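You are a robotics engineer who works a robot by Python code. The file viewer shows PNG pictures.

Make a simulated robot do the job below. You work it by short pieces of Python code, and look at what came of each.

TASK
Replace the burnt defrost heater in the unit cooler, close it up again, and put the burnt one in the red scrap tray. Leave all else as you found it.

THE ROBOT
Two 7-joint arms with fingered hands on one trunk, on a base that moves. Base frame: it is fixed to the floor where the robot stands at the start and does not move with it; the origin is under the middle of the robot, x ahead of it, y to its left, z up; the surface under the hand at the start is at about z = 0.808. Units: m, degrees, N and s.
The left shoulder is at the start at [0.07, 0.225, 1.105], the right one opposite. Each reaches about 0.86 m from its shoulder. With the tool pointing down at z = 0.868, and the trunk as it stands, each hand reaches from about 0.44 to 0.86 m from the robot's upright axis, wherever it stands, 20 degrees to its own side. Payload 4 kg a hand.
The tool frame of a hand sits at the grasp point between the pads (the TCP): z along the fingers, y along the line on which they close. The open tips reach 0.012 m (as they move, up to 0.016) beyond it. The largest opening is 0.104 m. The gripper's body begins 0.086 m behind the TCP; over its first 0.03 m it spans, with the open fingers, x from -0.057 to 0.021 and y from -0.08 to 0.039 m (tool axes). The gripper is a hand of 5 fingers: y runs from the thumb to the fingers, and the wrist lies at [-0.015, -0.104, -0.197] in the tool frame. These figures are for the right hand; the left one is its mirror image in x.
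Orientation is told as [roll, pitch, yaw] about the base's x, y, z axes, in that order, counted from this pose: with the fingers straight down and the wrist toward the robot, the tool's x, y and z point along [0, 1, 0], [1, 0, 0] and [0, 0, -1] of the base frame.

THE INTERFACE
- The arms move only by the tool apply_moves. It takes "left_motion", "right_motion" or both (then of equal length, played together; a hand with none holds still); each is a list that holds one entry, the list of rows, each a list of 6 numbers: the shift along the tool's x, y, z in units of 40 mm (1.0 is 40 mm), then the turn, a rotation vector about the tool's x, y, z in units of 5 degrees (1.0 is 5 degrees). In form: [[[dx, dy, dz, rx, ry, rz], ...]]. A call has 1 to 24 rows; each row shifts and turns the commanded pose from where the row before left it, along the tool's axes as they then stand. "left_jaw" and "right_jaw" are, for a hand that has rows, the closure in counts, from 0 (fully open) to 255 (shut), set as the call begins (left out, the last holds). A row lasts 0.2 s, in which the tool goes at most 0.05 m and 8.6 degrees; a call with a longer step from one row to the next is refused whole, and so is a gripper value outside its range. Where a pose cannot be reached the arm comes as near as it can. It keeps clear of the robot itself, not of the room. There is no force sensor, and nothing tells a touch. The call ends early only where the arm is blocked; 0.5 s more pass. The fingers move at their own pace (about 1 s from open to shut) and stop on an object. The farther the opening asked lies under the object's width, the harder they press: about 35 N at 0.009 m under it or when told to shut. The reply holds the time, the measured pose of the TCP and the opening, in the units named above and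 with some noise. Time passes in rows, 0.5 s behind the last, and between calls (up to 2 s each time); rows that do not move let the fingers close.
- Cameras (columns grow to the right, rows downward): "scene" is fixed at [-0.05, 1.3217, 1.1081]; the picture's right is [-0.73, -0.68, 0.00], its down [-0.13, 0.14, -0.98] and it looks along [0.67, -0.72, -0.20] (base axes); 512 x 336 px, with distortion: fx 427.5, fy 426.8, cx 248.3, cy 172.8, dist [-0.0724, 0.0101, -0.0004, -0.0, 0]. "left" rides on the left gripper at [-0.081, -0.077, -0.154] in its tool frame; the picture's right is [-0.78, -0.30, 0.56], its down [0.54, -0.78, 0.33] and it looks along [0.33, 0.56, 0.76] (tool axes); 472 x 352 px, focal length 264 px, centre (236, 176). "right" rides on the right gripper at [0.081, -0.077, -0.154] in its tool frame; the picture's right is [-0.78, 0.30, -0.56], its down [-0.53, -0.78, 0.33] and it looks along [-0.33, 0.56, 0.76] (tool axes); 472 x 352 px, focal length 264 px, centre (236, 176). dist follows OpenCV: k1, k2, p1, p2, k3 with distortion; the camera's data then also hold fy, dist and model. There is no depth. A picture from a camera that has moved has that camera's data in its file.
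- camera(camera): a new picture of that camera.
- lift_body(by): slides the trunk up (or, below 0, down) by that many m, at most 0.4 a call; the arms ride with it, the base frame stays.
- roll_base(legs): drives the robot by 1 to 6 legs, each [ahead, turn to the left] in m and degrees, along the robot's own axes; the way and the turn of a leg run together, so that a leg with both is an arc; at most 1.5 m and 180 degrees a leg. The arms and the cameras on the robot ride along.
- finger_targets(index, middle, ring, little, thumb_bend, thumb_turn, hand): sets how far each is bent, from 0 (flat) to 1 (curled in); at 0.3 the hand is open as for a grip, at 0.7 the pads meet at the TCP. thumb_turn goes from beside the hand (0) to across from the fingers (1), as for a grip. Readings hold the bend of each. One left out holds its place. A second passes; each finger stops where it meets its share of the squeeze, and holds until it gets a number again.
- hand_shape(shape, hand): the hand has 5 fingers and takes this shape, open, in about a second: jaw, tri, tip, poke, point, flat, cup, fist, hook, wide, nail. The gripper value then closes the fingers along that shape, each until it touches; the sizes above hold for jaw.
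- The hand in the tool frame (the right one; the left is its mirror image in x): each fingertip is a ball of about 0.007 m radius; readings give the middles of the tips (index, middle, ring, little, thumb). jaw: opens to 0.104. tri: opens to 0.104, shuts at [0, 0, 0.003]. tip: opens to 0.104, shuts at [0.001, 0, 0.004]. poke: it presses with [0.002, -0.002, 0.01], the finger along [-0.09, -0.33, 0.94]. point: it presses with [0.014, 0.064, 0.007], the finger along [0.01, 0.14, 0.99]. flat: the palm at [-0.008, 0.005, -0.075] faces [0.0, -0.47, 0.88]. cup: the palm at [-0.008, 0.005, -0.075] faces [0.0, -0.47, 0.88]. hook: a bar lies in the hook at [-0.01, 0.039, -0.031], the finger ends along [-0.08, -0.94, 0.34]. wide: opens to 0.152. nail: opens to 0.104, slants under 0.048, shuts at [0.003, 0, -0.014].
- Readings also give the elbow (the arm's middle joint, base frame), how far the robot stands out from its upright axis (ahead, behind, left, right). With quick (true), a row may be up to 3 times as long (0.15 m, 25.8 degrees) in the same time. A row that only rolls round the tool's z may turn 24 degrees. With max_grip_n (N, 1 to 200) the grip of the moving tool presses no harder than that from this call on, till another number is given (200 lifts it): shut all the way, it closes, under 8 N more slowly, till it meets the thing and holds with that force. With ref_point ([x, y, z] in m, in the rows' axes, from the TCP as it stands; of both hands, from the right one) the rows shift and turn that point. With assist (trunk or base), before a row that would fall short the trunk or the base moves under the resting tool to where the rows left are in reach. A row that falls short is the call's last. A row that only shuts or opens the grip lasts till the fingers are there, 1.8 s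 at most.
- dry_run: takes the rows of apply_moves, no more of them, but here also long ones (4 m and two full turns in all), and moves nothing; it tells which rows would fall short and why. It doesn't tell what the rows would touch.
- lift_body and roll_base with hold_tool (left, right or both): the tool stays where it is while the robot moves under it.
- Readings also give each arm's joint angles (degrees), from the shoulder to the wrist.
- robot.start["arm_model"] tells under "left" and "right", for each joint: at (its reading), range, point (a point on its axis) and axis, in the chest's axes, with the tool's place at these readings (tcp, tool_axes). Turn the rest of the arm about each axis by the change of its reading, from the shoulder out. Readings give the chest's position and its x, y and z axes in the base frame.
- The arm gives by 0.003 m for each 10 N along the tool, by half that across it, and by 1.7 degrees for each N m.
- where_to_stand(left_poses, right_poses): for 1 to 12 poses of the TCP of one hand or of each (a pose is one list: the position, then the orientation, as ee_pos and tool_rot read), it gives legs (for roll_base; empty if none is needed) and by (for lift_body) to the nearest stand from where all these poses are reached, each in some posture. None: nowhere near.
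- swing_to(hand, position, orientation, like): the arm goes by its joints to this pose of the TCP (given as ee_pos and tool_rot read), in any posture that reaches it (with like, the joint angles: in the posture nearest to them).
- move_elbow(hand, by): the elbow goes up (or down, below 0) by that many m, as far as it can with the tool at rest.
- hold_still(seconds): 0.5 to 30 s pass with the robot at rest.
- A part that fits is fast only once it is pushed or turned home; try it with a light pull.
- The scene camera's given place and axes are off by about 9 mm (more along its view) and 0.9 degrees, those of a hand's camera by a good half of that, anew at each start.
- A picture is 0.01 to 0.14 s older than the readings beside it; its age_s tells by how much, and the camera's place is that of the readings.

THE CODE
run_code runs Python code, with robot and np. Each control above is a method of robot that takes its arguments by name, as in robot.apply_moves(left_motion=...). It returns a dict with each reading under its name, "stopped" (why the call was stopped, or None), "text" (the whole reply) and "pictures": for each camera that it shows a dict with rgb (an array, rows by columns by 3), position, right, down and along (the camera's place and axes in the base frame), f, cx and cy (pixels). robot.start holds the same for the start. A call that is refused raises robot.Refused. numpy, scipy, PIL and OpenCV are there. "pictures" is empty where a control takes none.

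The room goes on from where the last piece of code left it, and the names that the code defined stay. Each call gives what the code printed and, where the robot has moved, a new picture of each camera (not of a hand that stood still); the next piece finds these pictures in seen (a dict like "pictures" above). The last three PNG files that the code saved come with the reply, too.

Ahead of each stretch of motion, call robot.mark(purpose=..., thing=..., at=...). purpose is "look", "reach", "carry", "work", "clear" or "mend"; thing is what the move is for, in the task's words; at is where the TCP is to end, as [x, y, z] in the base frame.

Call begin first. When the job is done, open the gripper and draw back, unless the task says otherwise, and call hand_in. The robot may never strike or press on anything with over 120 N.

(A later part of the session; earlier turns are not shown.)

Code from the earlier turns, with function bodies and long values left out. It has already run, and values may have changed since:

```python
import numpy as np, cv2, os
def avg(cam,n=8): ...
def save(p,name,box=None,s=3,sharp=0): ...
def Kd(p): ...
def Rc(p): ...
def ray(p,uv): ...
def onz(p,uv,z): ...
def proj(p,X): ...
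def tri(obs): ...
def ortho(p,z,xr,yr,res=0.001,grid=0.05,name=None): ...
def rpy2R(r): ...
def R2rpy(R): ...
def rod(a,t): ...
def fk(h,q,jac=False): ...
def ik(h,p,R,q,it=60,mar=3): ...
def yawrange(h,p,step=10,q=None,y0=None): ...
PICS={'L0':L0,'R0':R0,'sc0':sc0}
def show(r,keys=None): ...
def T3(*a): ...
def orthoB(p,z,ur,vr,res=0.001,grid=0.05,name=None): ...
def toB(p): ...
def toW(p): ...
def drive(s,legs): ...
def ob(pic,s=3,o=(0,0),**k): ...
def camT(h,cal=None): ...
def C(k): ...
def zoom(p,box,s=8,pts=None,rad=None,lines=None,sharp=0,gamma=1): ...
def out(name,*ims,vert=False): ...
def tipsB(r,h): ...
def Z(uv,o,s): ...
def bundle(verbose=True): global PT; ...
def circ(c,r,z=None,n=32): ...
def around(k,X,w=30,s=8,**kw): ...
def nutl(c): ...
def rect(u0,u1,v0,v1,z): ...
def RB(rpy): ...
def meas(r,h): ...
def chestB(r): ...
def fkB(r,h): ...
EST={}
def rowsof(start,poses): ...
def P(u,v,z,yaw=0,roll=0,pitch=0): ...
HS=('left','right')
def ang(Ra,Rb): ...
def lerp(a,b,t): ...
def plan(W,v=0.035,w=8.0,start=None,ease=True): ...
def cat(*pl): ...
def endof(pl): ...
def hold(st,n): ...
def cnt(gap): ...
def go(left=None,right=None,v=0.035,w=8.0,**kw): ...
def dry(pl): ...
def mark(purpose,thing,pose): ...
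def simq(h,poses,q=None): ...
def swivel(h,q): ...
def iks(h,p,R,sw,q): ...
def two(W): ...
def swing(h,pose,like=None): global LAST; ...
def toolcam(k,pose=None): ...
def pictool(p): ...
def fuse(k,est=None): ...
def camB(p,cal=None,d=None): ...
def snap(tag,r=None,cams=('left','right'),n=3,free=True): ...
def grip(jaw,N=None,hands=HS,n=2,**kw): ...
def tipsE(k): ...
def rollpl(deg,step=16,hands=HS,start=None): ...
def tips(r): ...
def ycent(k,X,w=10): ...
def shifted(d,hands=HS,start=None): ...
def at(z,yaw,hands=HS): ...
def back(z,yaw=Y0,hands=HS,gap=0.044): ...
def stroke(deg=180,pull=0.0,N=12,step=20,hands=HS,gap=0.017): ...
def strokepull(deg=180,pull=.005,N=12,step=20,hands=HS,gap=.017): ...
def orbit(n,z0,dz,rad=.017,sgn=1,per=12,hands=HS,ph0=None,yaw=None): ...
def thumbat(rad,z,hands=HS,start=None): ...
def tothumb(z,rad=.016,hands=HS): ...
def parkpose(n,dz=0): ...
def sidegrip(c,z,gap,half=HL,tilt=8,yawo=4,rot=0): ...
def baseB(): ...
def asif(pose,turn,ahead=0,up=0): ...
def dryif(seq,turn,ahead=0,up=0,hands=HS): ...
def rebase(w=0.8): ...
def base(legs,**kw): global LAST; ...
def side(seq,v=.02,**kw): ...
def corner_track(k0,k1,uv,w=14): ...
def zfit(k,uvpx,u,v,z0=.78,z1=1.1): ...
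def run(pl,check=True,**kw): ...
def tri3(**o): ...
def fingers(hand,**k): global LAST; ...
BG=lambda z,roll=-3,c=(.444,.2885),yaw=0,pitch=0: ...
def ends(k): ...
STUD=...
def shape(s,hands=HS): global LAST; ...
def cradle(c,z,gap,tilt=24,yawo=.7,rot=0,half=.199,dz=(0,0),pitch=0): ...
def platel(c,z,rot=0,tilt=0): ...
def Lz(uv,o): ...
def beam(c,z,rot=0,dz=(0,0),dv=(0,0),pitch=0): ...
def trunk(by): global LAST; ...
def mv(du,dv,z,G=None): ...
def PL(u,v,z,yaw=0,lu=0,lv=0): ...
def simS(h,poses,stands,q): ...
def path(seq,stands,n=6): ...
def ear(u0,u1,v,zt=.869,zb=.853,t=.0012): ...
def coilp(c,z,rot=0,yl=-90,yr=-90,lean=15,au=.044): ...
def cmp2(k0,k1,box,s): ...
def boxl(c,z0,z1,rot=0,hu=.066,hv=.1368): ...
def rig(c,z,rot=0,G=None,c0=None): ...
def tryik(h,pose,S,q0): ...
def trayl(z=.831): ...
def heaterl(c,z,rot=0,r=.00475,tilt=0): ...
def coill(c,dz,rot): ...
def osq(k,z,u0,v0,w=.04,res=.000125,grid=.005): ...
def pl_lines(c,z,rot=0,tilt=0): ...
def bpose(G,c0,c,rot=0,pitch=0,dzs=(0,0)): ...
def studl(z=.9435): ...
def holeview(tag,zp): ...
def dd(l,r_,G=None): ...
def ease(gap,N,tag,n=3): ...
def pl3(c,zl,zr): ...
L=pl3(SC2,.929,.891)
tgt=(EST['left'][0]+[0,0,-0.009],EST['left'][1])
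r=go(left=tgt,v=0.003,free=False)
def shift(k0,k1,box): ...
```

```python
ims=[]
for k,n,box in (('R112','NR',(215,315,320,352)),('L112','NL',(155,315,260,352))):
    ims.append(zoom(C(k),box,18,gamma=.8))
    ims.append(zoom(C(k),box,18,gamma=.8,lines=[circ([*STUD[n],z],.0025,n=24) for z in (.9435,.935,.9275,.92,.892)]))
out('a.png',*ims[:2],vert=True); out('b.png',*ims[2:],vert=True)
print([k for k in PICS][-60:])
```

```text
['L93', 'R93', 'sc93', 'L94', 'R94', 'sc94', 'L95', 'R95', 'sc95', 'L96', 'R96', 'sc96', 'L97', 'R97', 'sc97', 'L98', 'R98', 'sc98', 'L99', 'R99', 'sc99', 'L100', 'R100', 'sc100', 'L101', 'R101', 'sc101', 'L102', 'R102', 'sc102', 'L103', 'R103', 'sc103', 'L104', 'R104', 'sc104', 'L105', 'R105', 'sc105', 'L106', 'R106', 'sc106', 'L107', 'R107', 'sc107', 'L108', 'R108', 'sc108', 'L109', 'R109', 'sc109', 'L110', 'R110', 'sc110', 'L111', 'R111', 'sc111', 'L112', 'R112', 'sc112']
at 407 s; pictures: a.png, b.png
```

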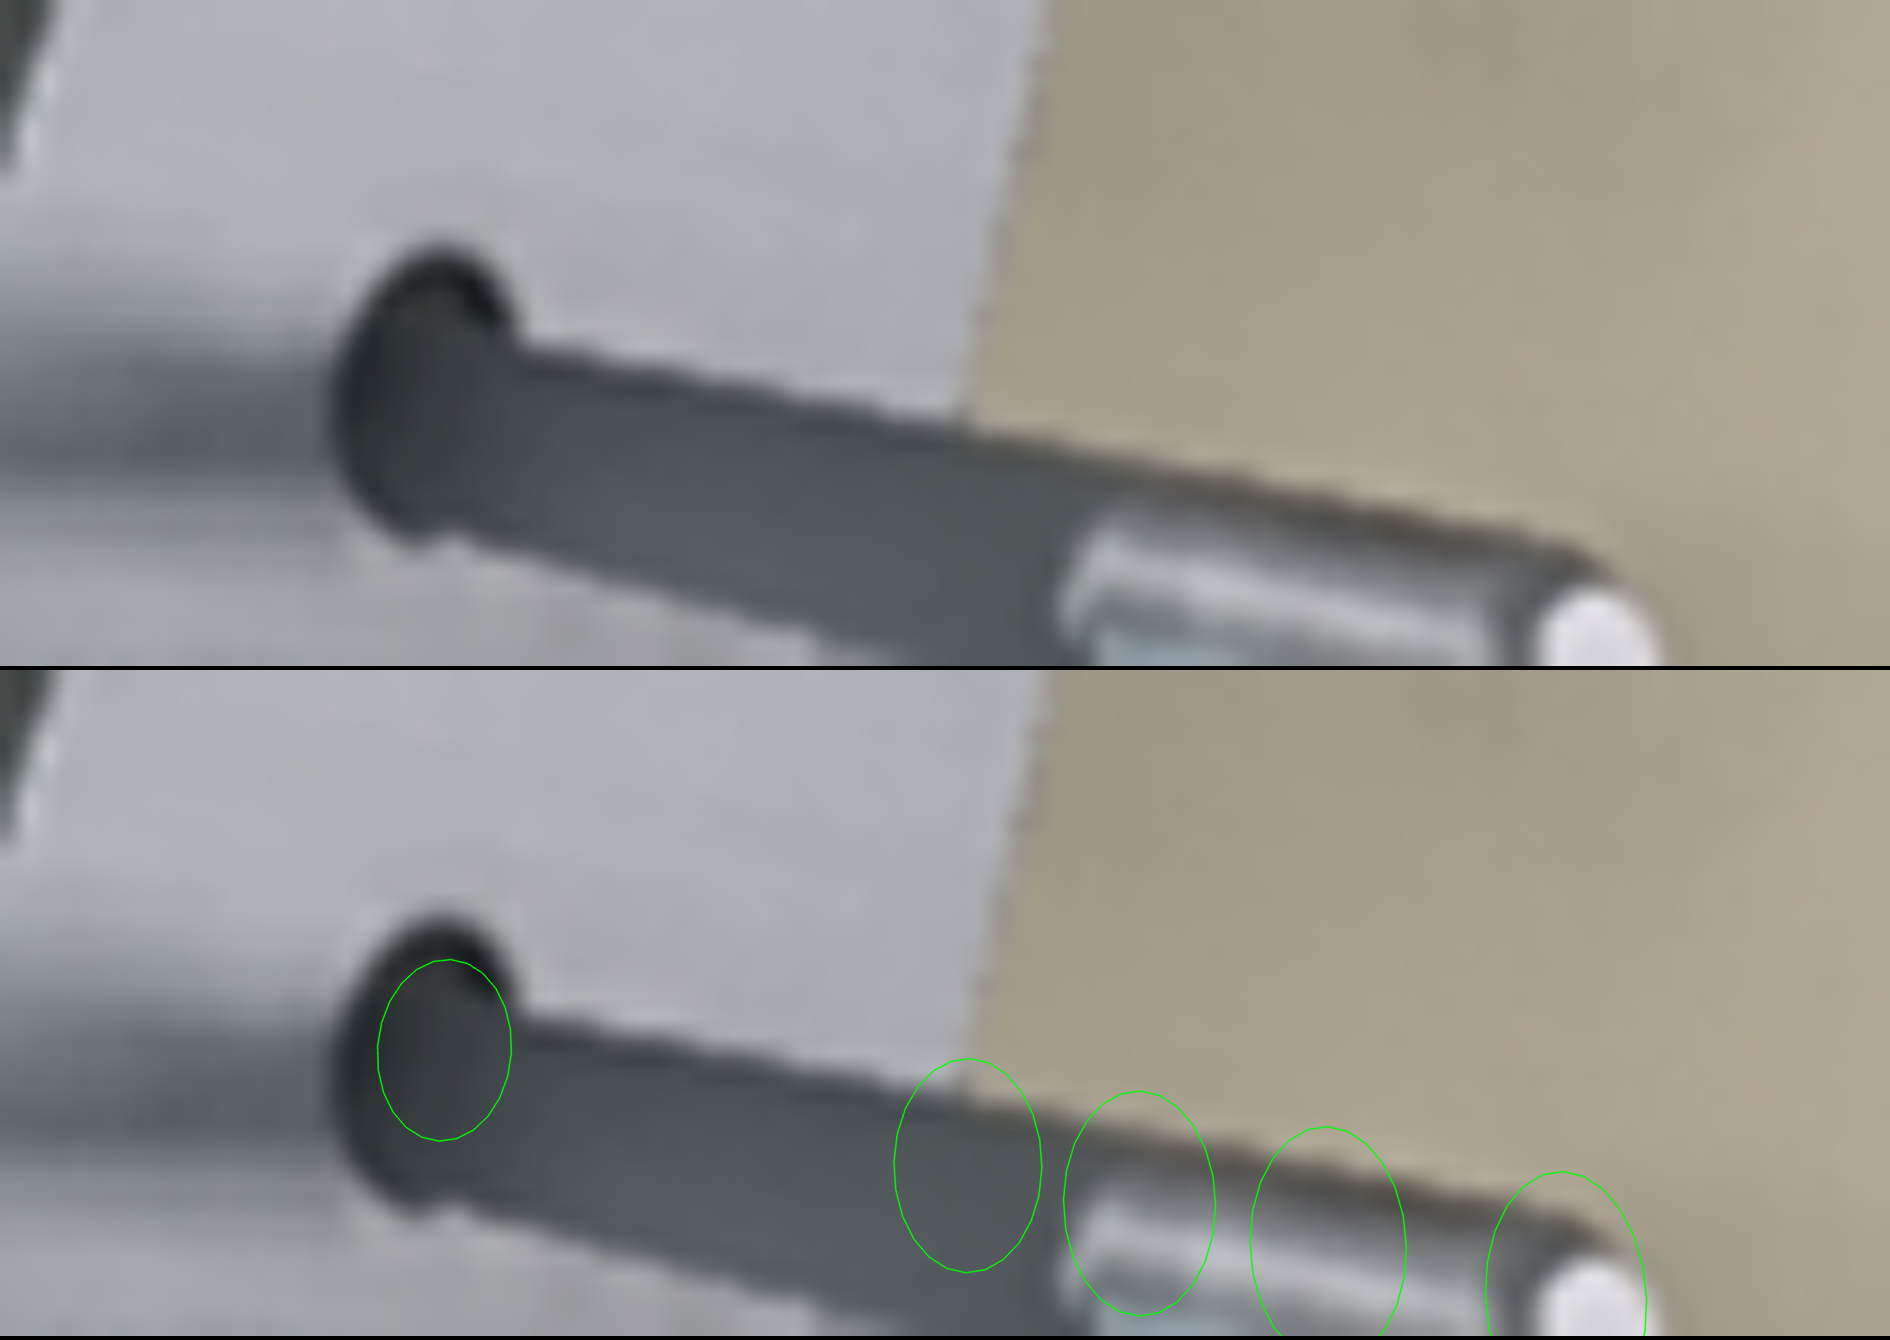

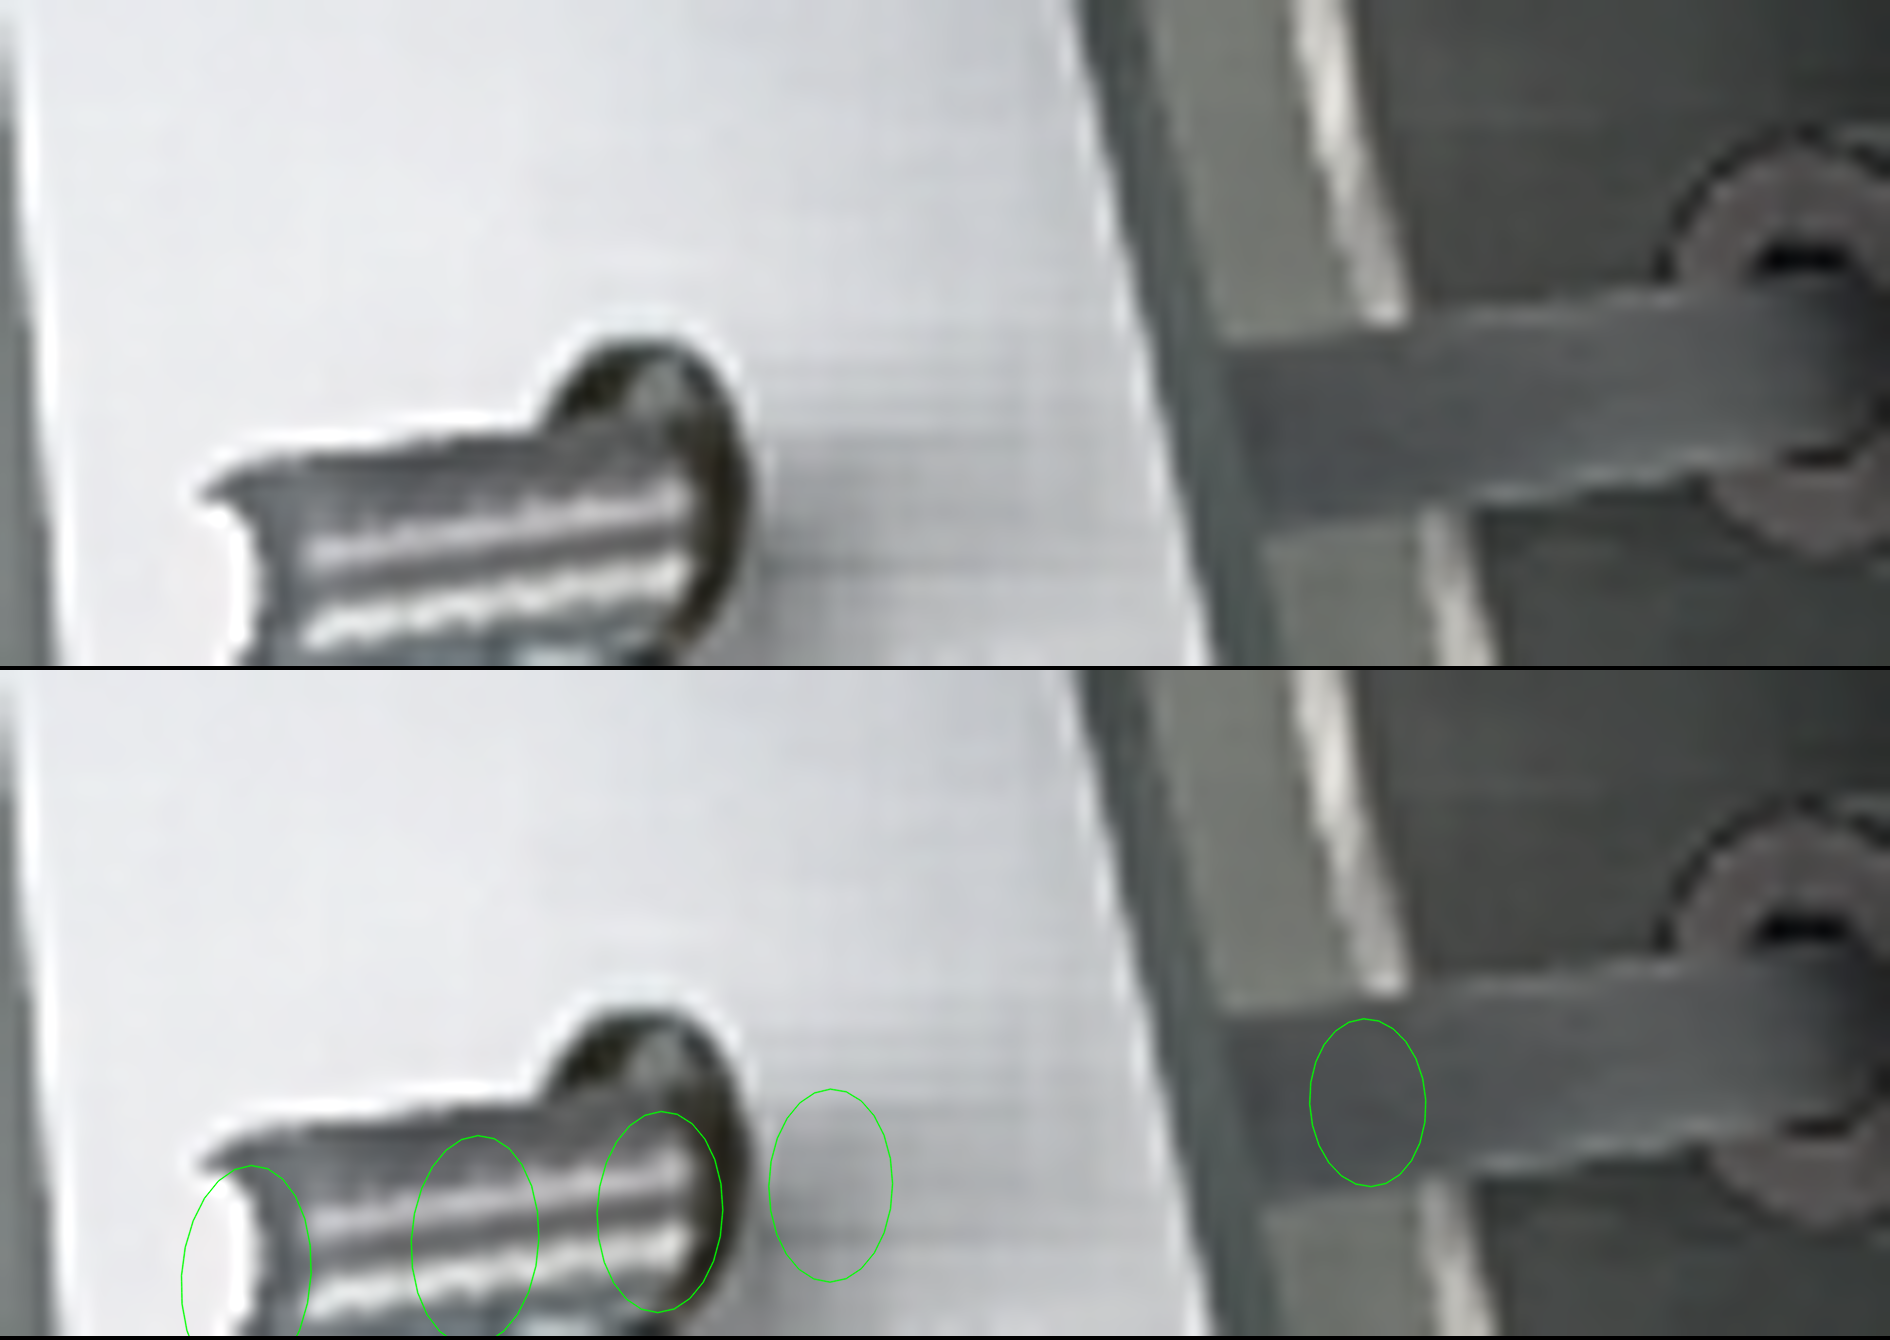

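```python
tl=(EST['left'][0]+[-0.004,0,0],EST['left'][1]); tr=(EST['right'][0]+[-0.002,0,0],EST['right'][1])
mark('mend','fan bridge',tl)
r=go(left=tl,right=tr,v=0.002,free=False); tips(r); show(r)
snap(113,cams=('left','right','scene'),free=False)
out('a.png',zoom(C('sc113'),(300,125,460,215),10,gamma=.7,lines=L,pts=[[*STUD[n],.9437] for n in STUD]))
out('b.png',*[cv2.resize(PICS[k+'113']['rgb'],None,fx=2,fy=2,interpolation=cv2.INTER_CUBIC) for k in 'LR'])
out('c.png',zoom(C('L113'),(150,310,310,352),12,gamma=.8),zoom(C('R113'),(180,310,340,352),12,gamma=.8),vert=True)
```

```text
l [0.4453 0.4393 0.9043] [ 0.1 -2.6  0.2] err mm [ 5.1 -1.9 15.2] [ 0.2 -2.7  0.1] gap 0.0364 bend [0.56, 0.96, 0.96, 0.97, 0.54]
r [0.4438 0.1423 0.8903] [3.9 0.4 0.1] err mm [ 0.5 -0.9 -4.8] [-0.   0.5  0.3] gap 0.0428 bend [0.52, 1.0, 1.0, 1.0, 0.55]
   l tips mm [[0.9, 23.3, 4.0], [7.4, -5.7, -52.6], [0.2, -29.4, 3.4]]
   r tips mm [[-0.2, 28.6, 3.4], [-8.1, -2.8, -58.7], [0.7, -31.3, 2.9]]
stopped: None t 408.1
left [0.3542 0.5156 0.9043] [0.1, -2.6, 11.1] gap 0.0364 bend [0.56, 0.96, 0.96, 0.97, 0.54, 1.0] q [68.7, 44.3, -100.3, 119.2, 22.9, -72.9, 90.9]
right [0.4089 0.2237 0.8903] [3.9, 0.4, 11.0] gap 0.0428 bend [0.52, 1.0, 1.0, 1.0, 0.55, 1.0] q [91.1, 42.5, -129.1, 117.9, -154.4, 55.4, -71.6]
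base [-0.0977, 0.2899, 10.9] chest [-0.0985, 0.2894, 1.2727]
at 408 s; pictures: scene, a.png, b.png, c.png
```

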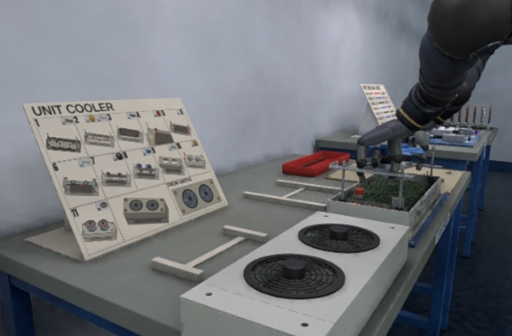

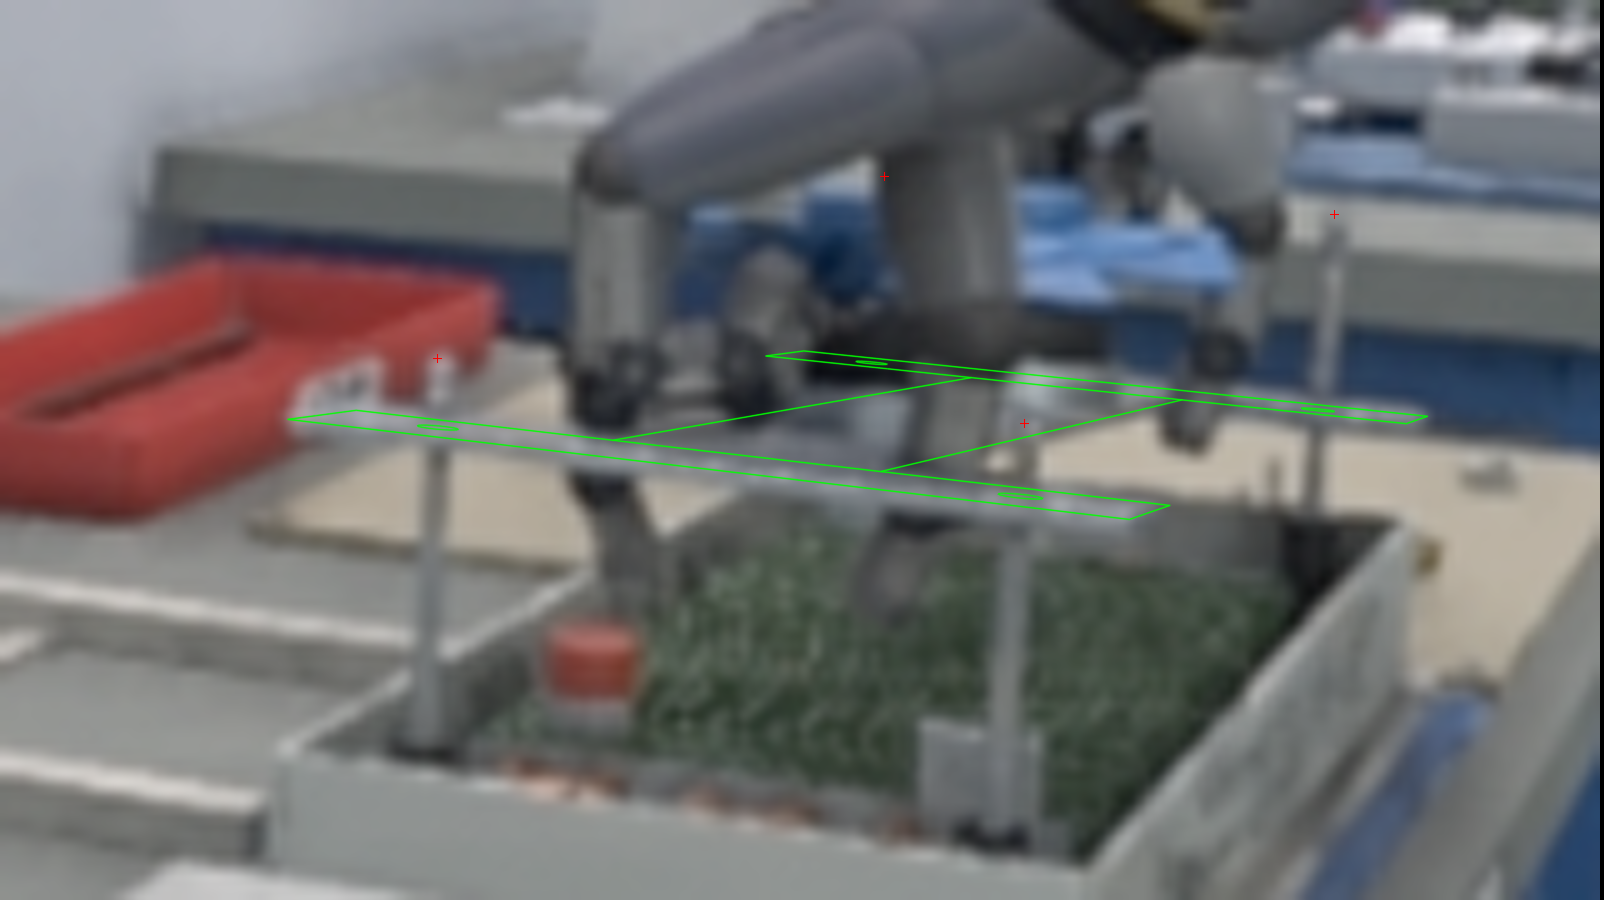

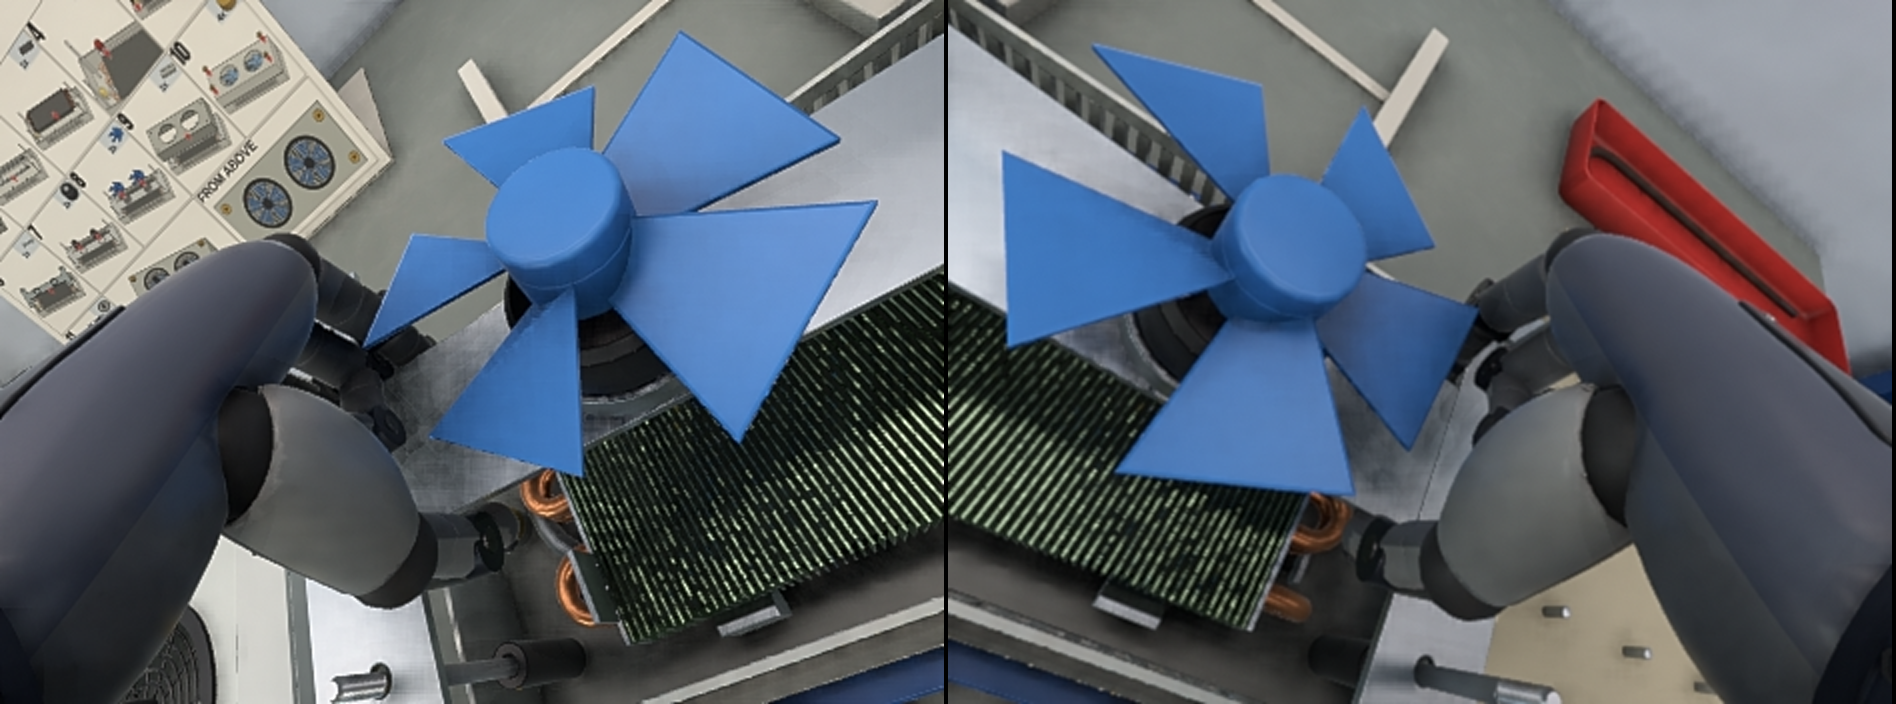

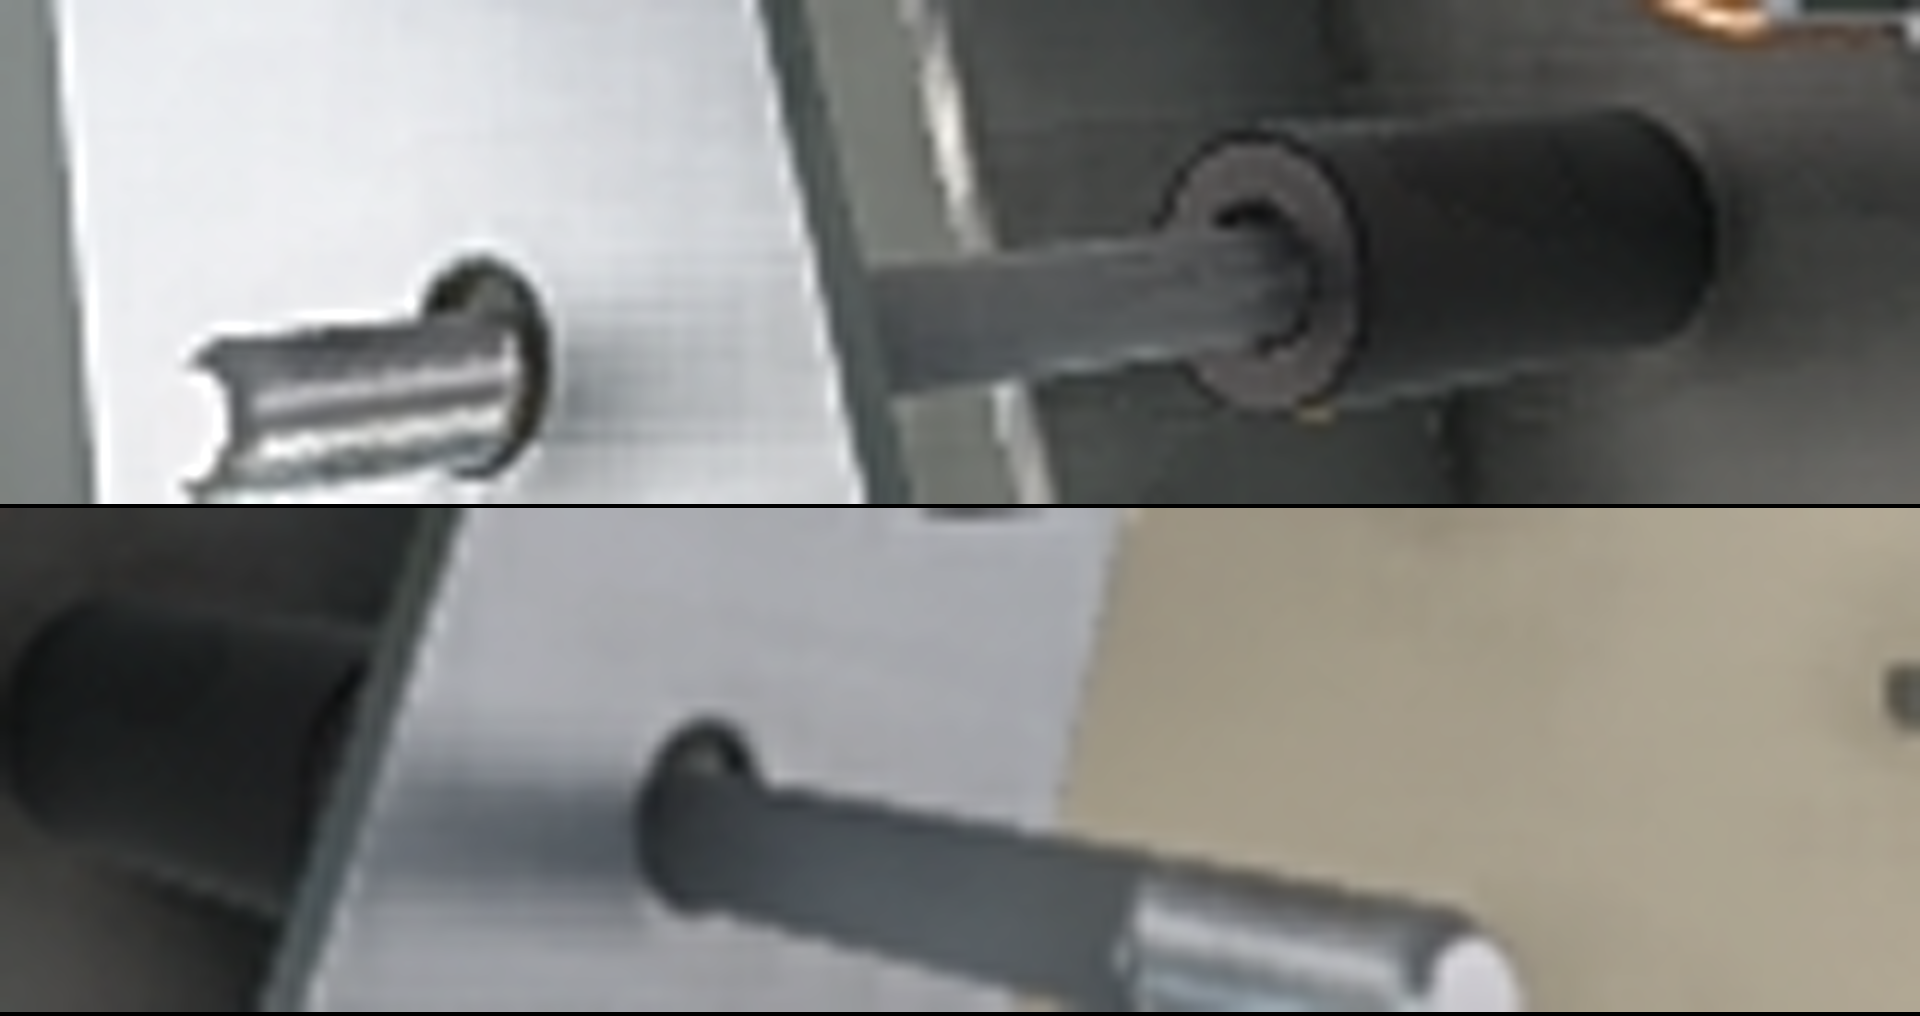

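```python
for k in ('sc111','sc112','sc113'):
    print(k,'FLbar',shift('sc110',k,(334,164,353,174)),'NLbar',shift('sc110',k,(398,173,420,181)),'NRbar',shift('sc110',k,(426,163,445,170)),'pan',shift('sc110',k,(324,196,345,212)),'panR',shift('sc110',k,(430,172,446,190)))
ims=[]
for t in range(100,110):
    im=zoom(C('sc%d'%t),(322,130,450,190),7,gamma=.7,lines=L[:2]); cv2.putText(im,str(t),(5,25),0,.8,(255,255,0),2); ims.append(im)
    r_=PICS['sc%d'%t]['r']; print(t,r_['t'],[np.round(meas(r_,h)[0],4).tolist() for h in HS],[r_[h+'_finger_gap'] for h in HS])
out('a.png',*[np.hstack(ims[i:i+2]) for i in (0,2,4)],vert=True); out('b.png',*[np.hstack(ims[i:i+2]) for i in (6,8)],vert=True)
```

```text
sc111 FLbar (0.998, array([0.03, 0.02])) NLbar (0.996, array([-0.07,  0.08])) NRbar (0.999, array([-0.  ,  0.01])) pan (0.999, array([ 0.05, -0.01])) panR (0.999, array([-0.02,  0.01]))
sc112 FLbar (0.996, array([-0.03,  0.03])) NLbar (0.981, array([-0.13,  0.1 ])) NRbar (0.996, array([0.13, 0.02])) pan (0.997, array([-0.02,  0.01])) panR (0.994, array([ 0.22, -0.1 ]))
sc113 FLbar (0.996, array([ 0.05, -0.02])) NLbar (0.978, array([-0.07,  0.15])) NRbar (0.993, array([0.36, 0.02])) pan (0.994, array([0.03, 0.05])) panR (0.992, array([ 0.42, -0.04]))
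100 387.1 [[0.4503, 0.4427, 0.9319], [0.451, 0.1451, 0.9334]] [0.0332, 0.031]
101 387.1 [[0.4503, 0.4427, 0.9319], [0.451, 0.1451, 0.9334]] [0.0332, 0.031]
102 388.9 [[0.4487, 0.4414, 0.9282], [0.4482, 0.1459, 0.9294]] [0.0346, 0.0349]
103 394.5 [[0.4481, 0.4417, 0.9287], [0.4478, 0.1461, 0.9294]] [0.0349, 0.0352]
104 397.3 [[0.4441, 0.4395, 0.9336], [0.4453, 0.1468, 0.9326]] [0.0462, 0.0449]
105 397.3 [[0.4441, 0.4395, 0.9336], [0.4453, 0.1468, 0.9326]] [0.0462, 0.0449]
106 399.9 [[0.4439, 0.4397, 0.9339], [0.4453, 0.1431, 0.8929]] [0.0459, 0.0762]
107 401.4 [[0.4446, 0.4416, 0.919], [0.4458, 0.143, 0.8929]] [0.0709, 0.0762]
108 402.9 [[0.4431, 0.442, 0.914], [0.4455, 0.1441, 0.8901]] [0.0388, 0.0423]
109 404.5 [[0.4455, 0.4419, 0.9075], [0.4454, 0.1438, 0.8892]] [0.038, 0.0423]
at 408 s; pictures: a.png, b.png
```

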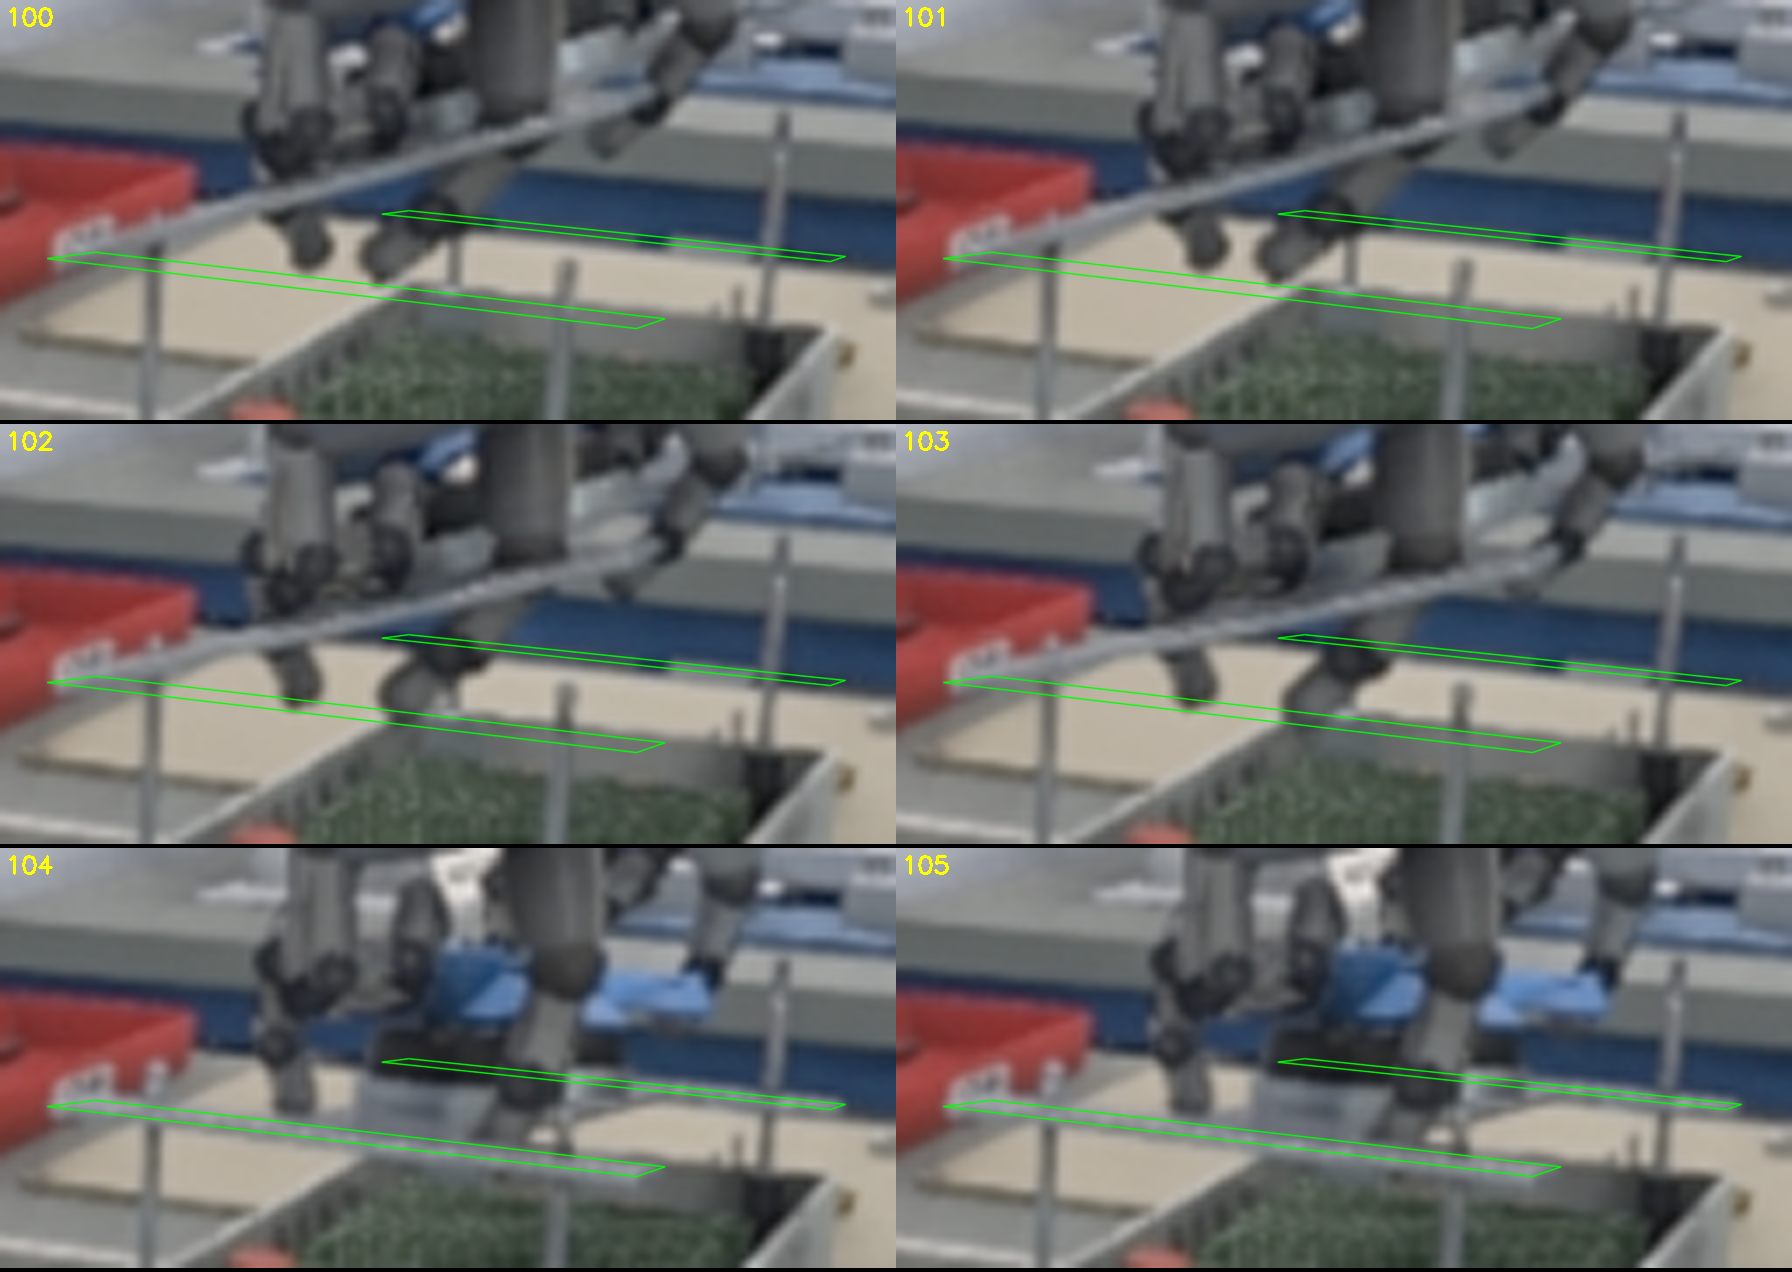

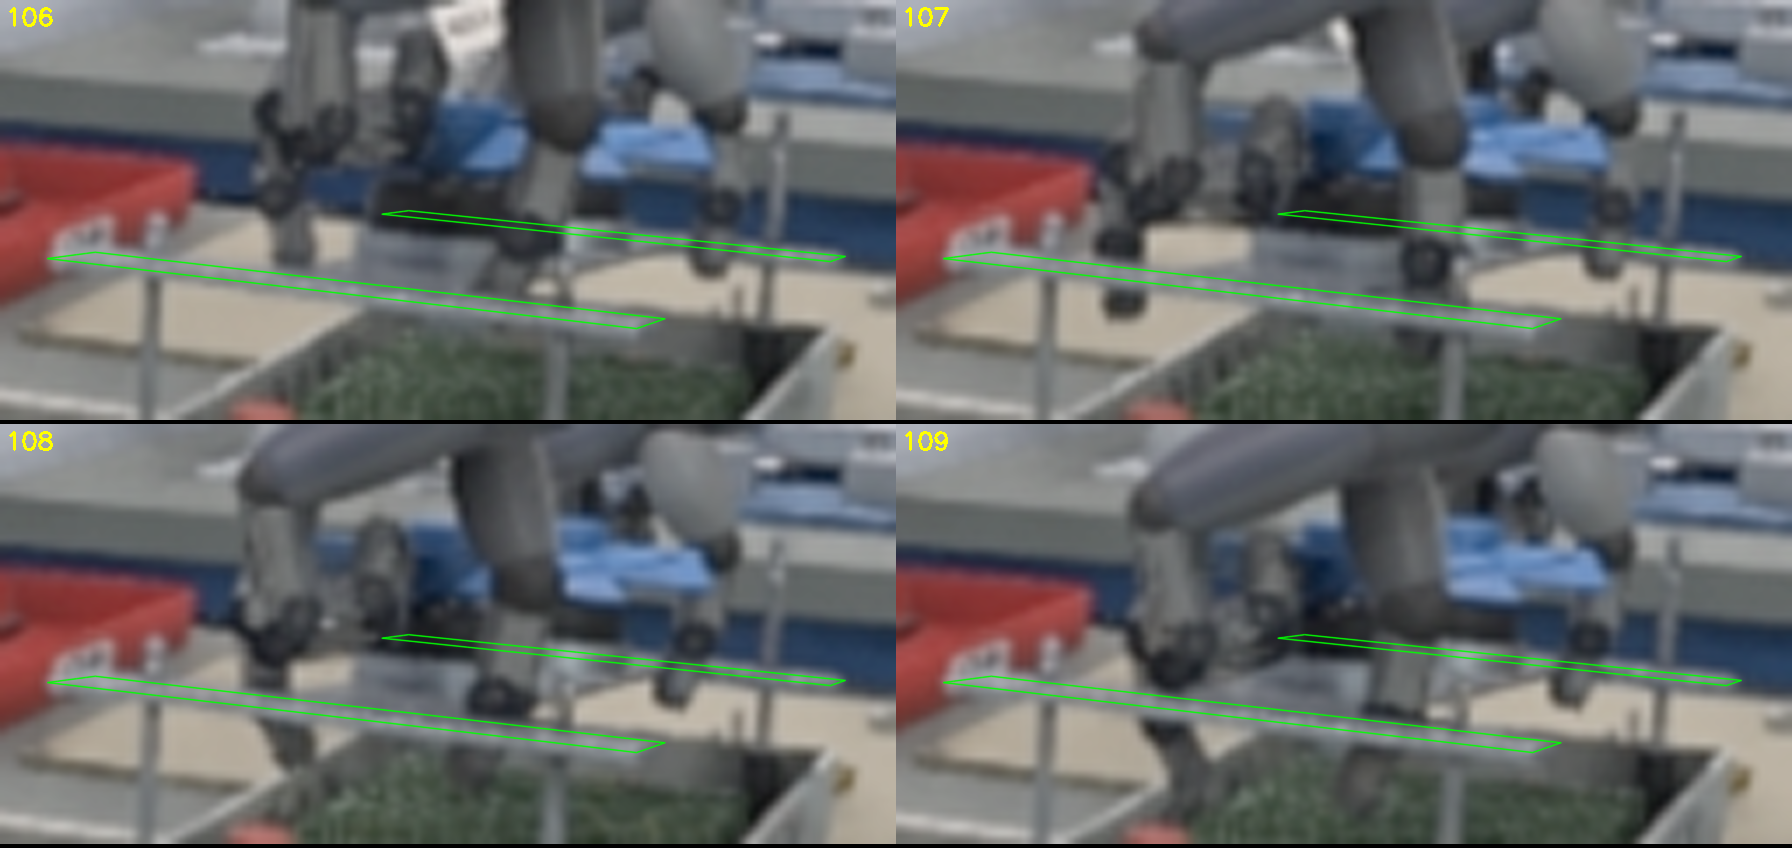

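```python
snap(114,cams=('left','right','scene'),free=False,n=16)
p=C('sc114')
ls=[]
for z in (.9275,):
    t=np.radians(6.1)
    for dv in (.0214,-.018):
        ls.append([[.359,.471+dv,z+dv*np.tan(t)],[.5285,.471+dv,z+dv*np.tan(t)]])
ls+= [circ([*STUD[n],z],.0025,n=16) for n in STUD for z in (.9445,.9275)]
out('a.png',zoom(p,(326,155,366,177),46,gamma=.8),zoom(p,(326,155,366,177),46,gamma=.8,lines=ls),vert=True)
out('b.png',zoom(p,(390,143,446,183),17,gamma=.8),zoom(p,(390,143,446,183),17,gamma=.8,lines=ls))
out('c.png',zoom(C('L114'),(150,310,310,352),12,gamma=.6),zoom(C('R114'),(180,310,340,352),12,gamma=.6),vert=True)
```

```text
at 408 s; pictures: b.png, c.png
```

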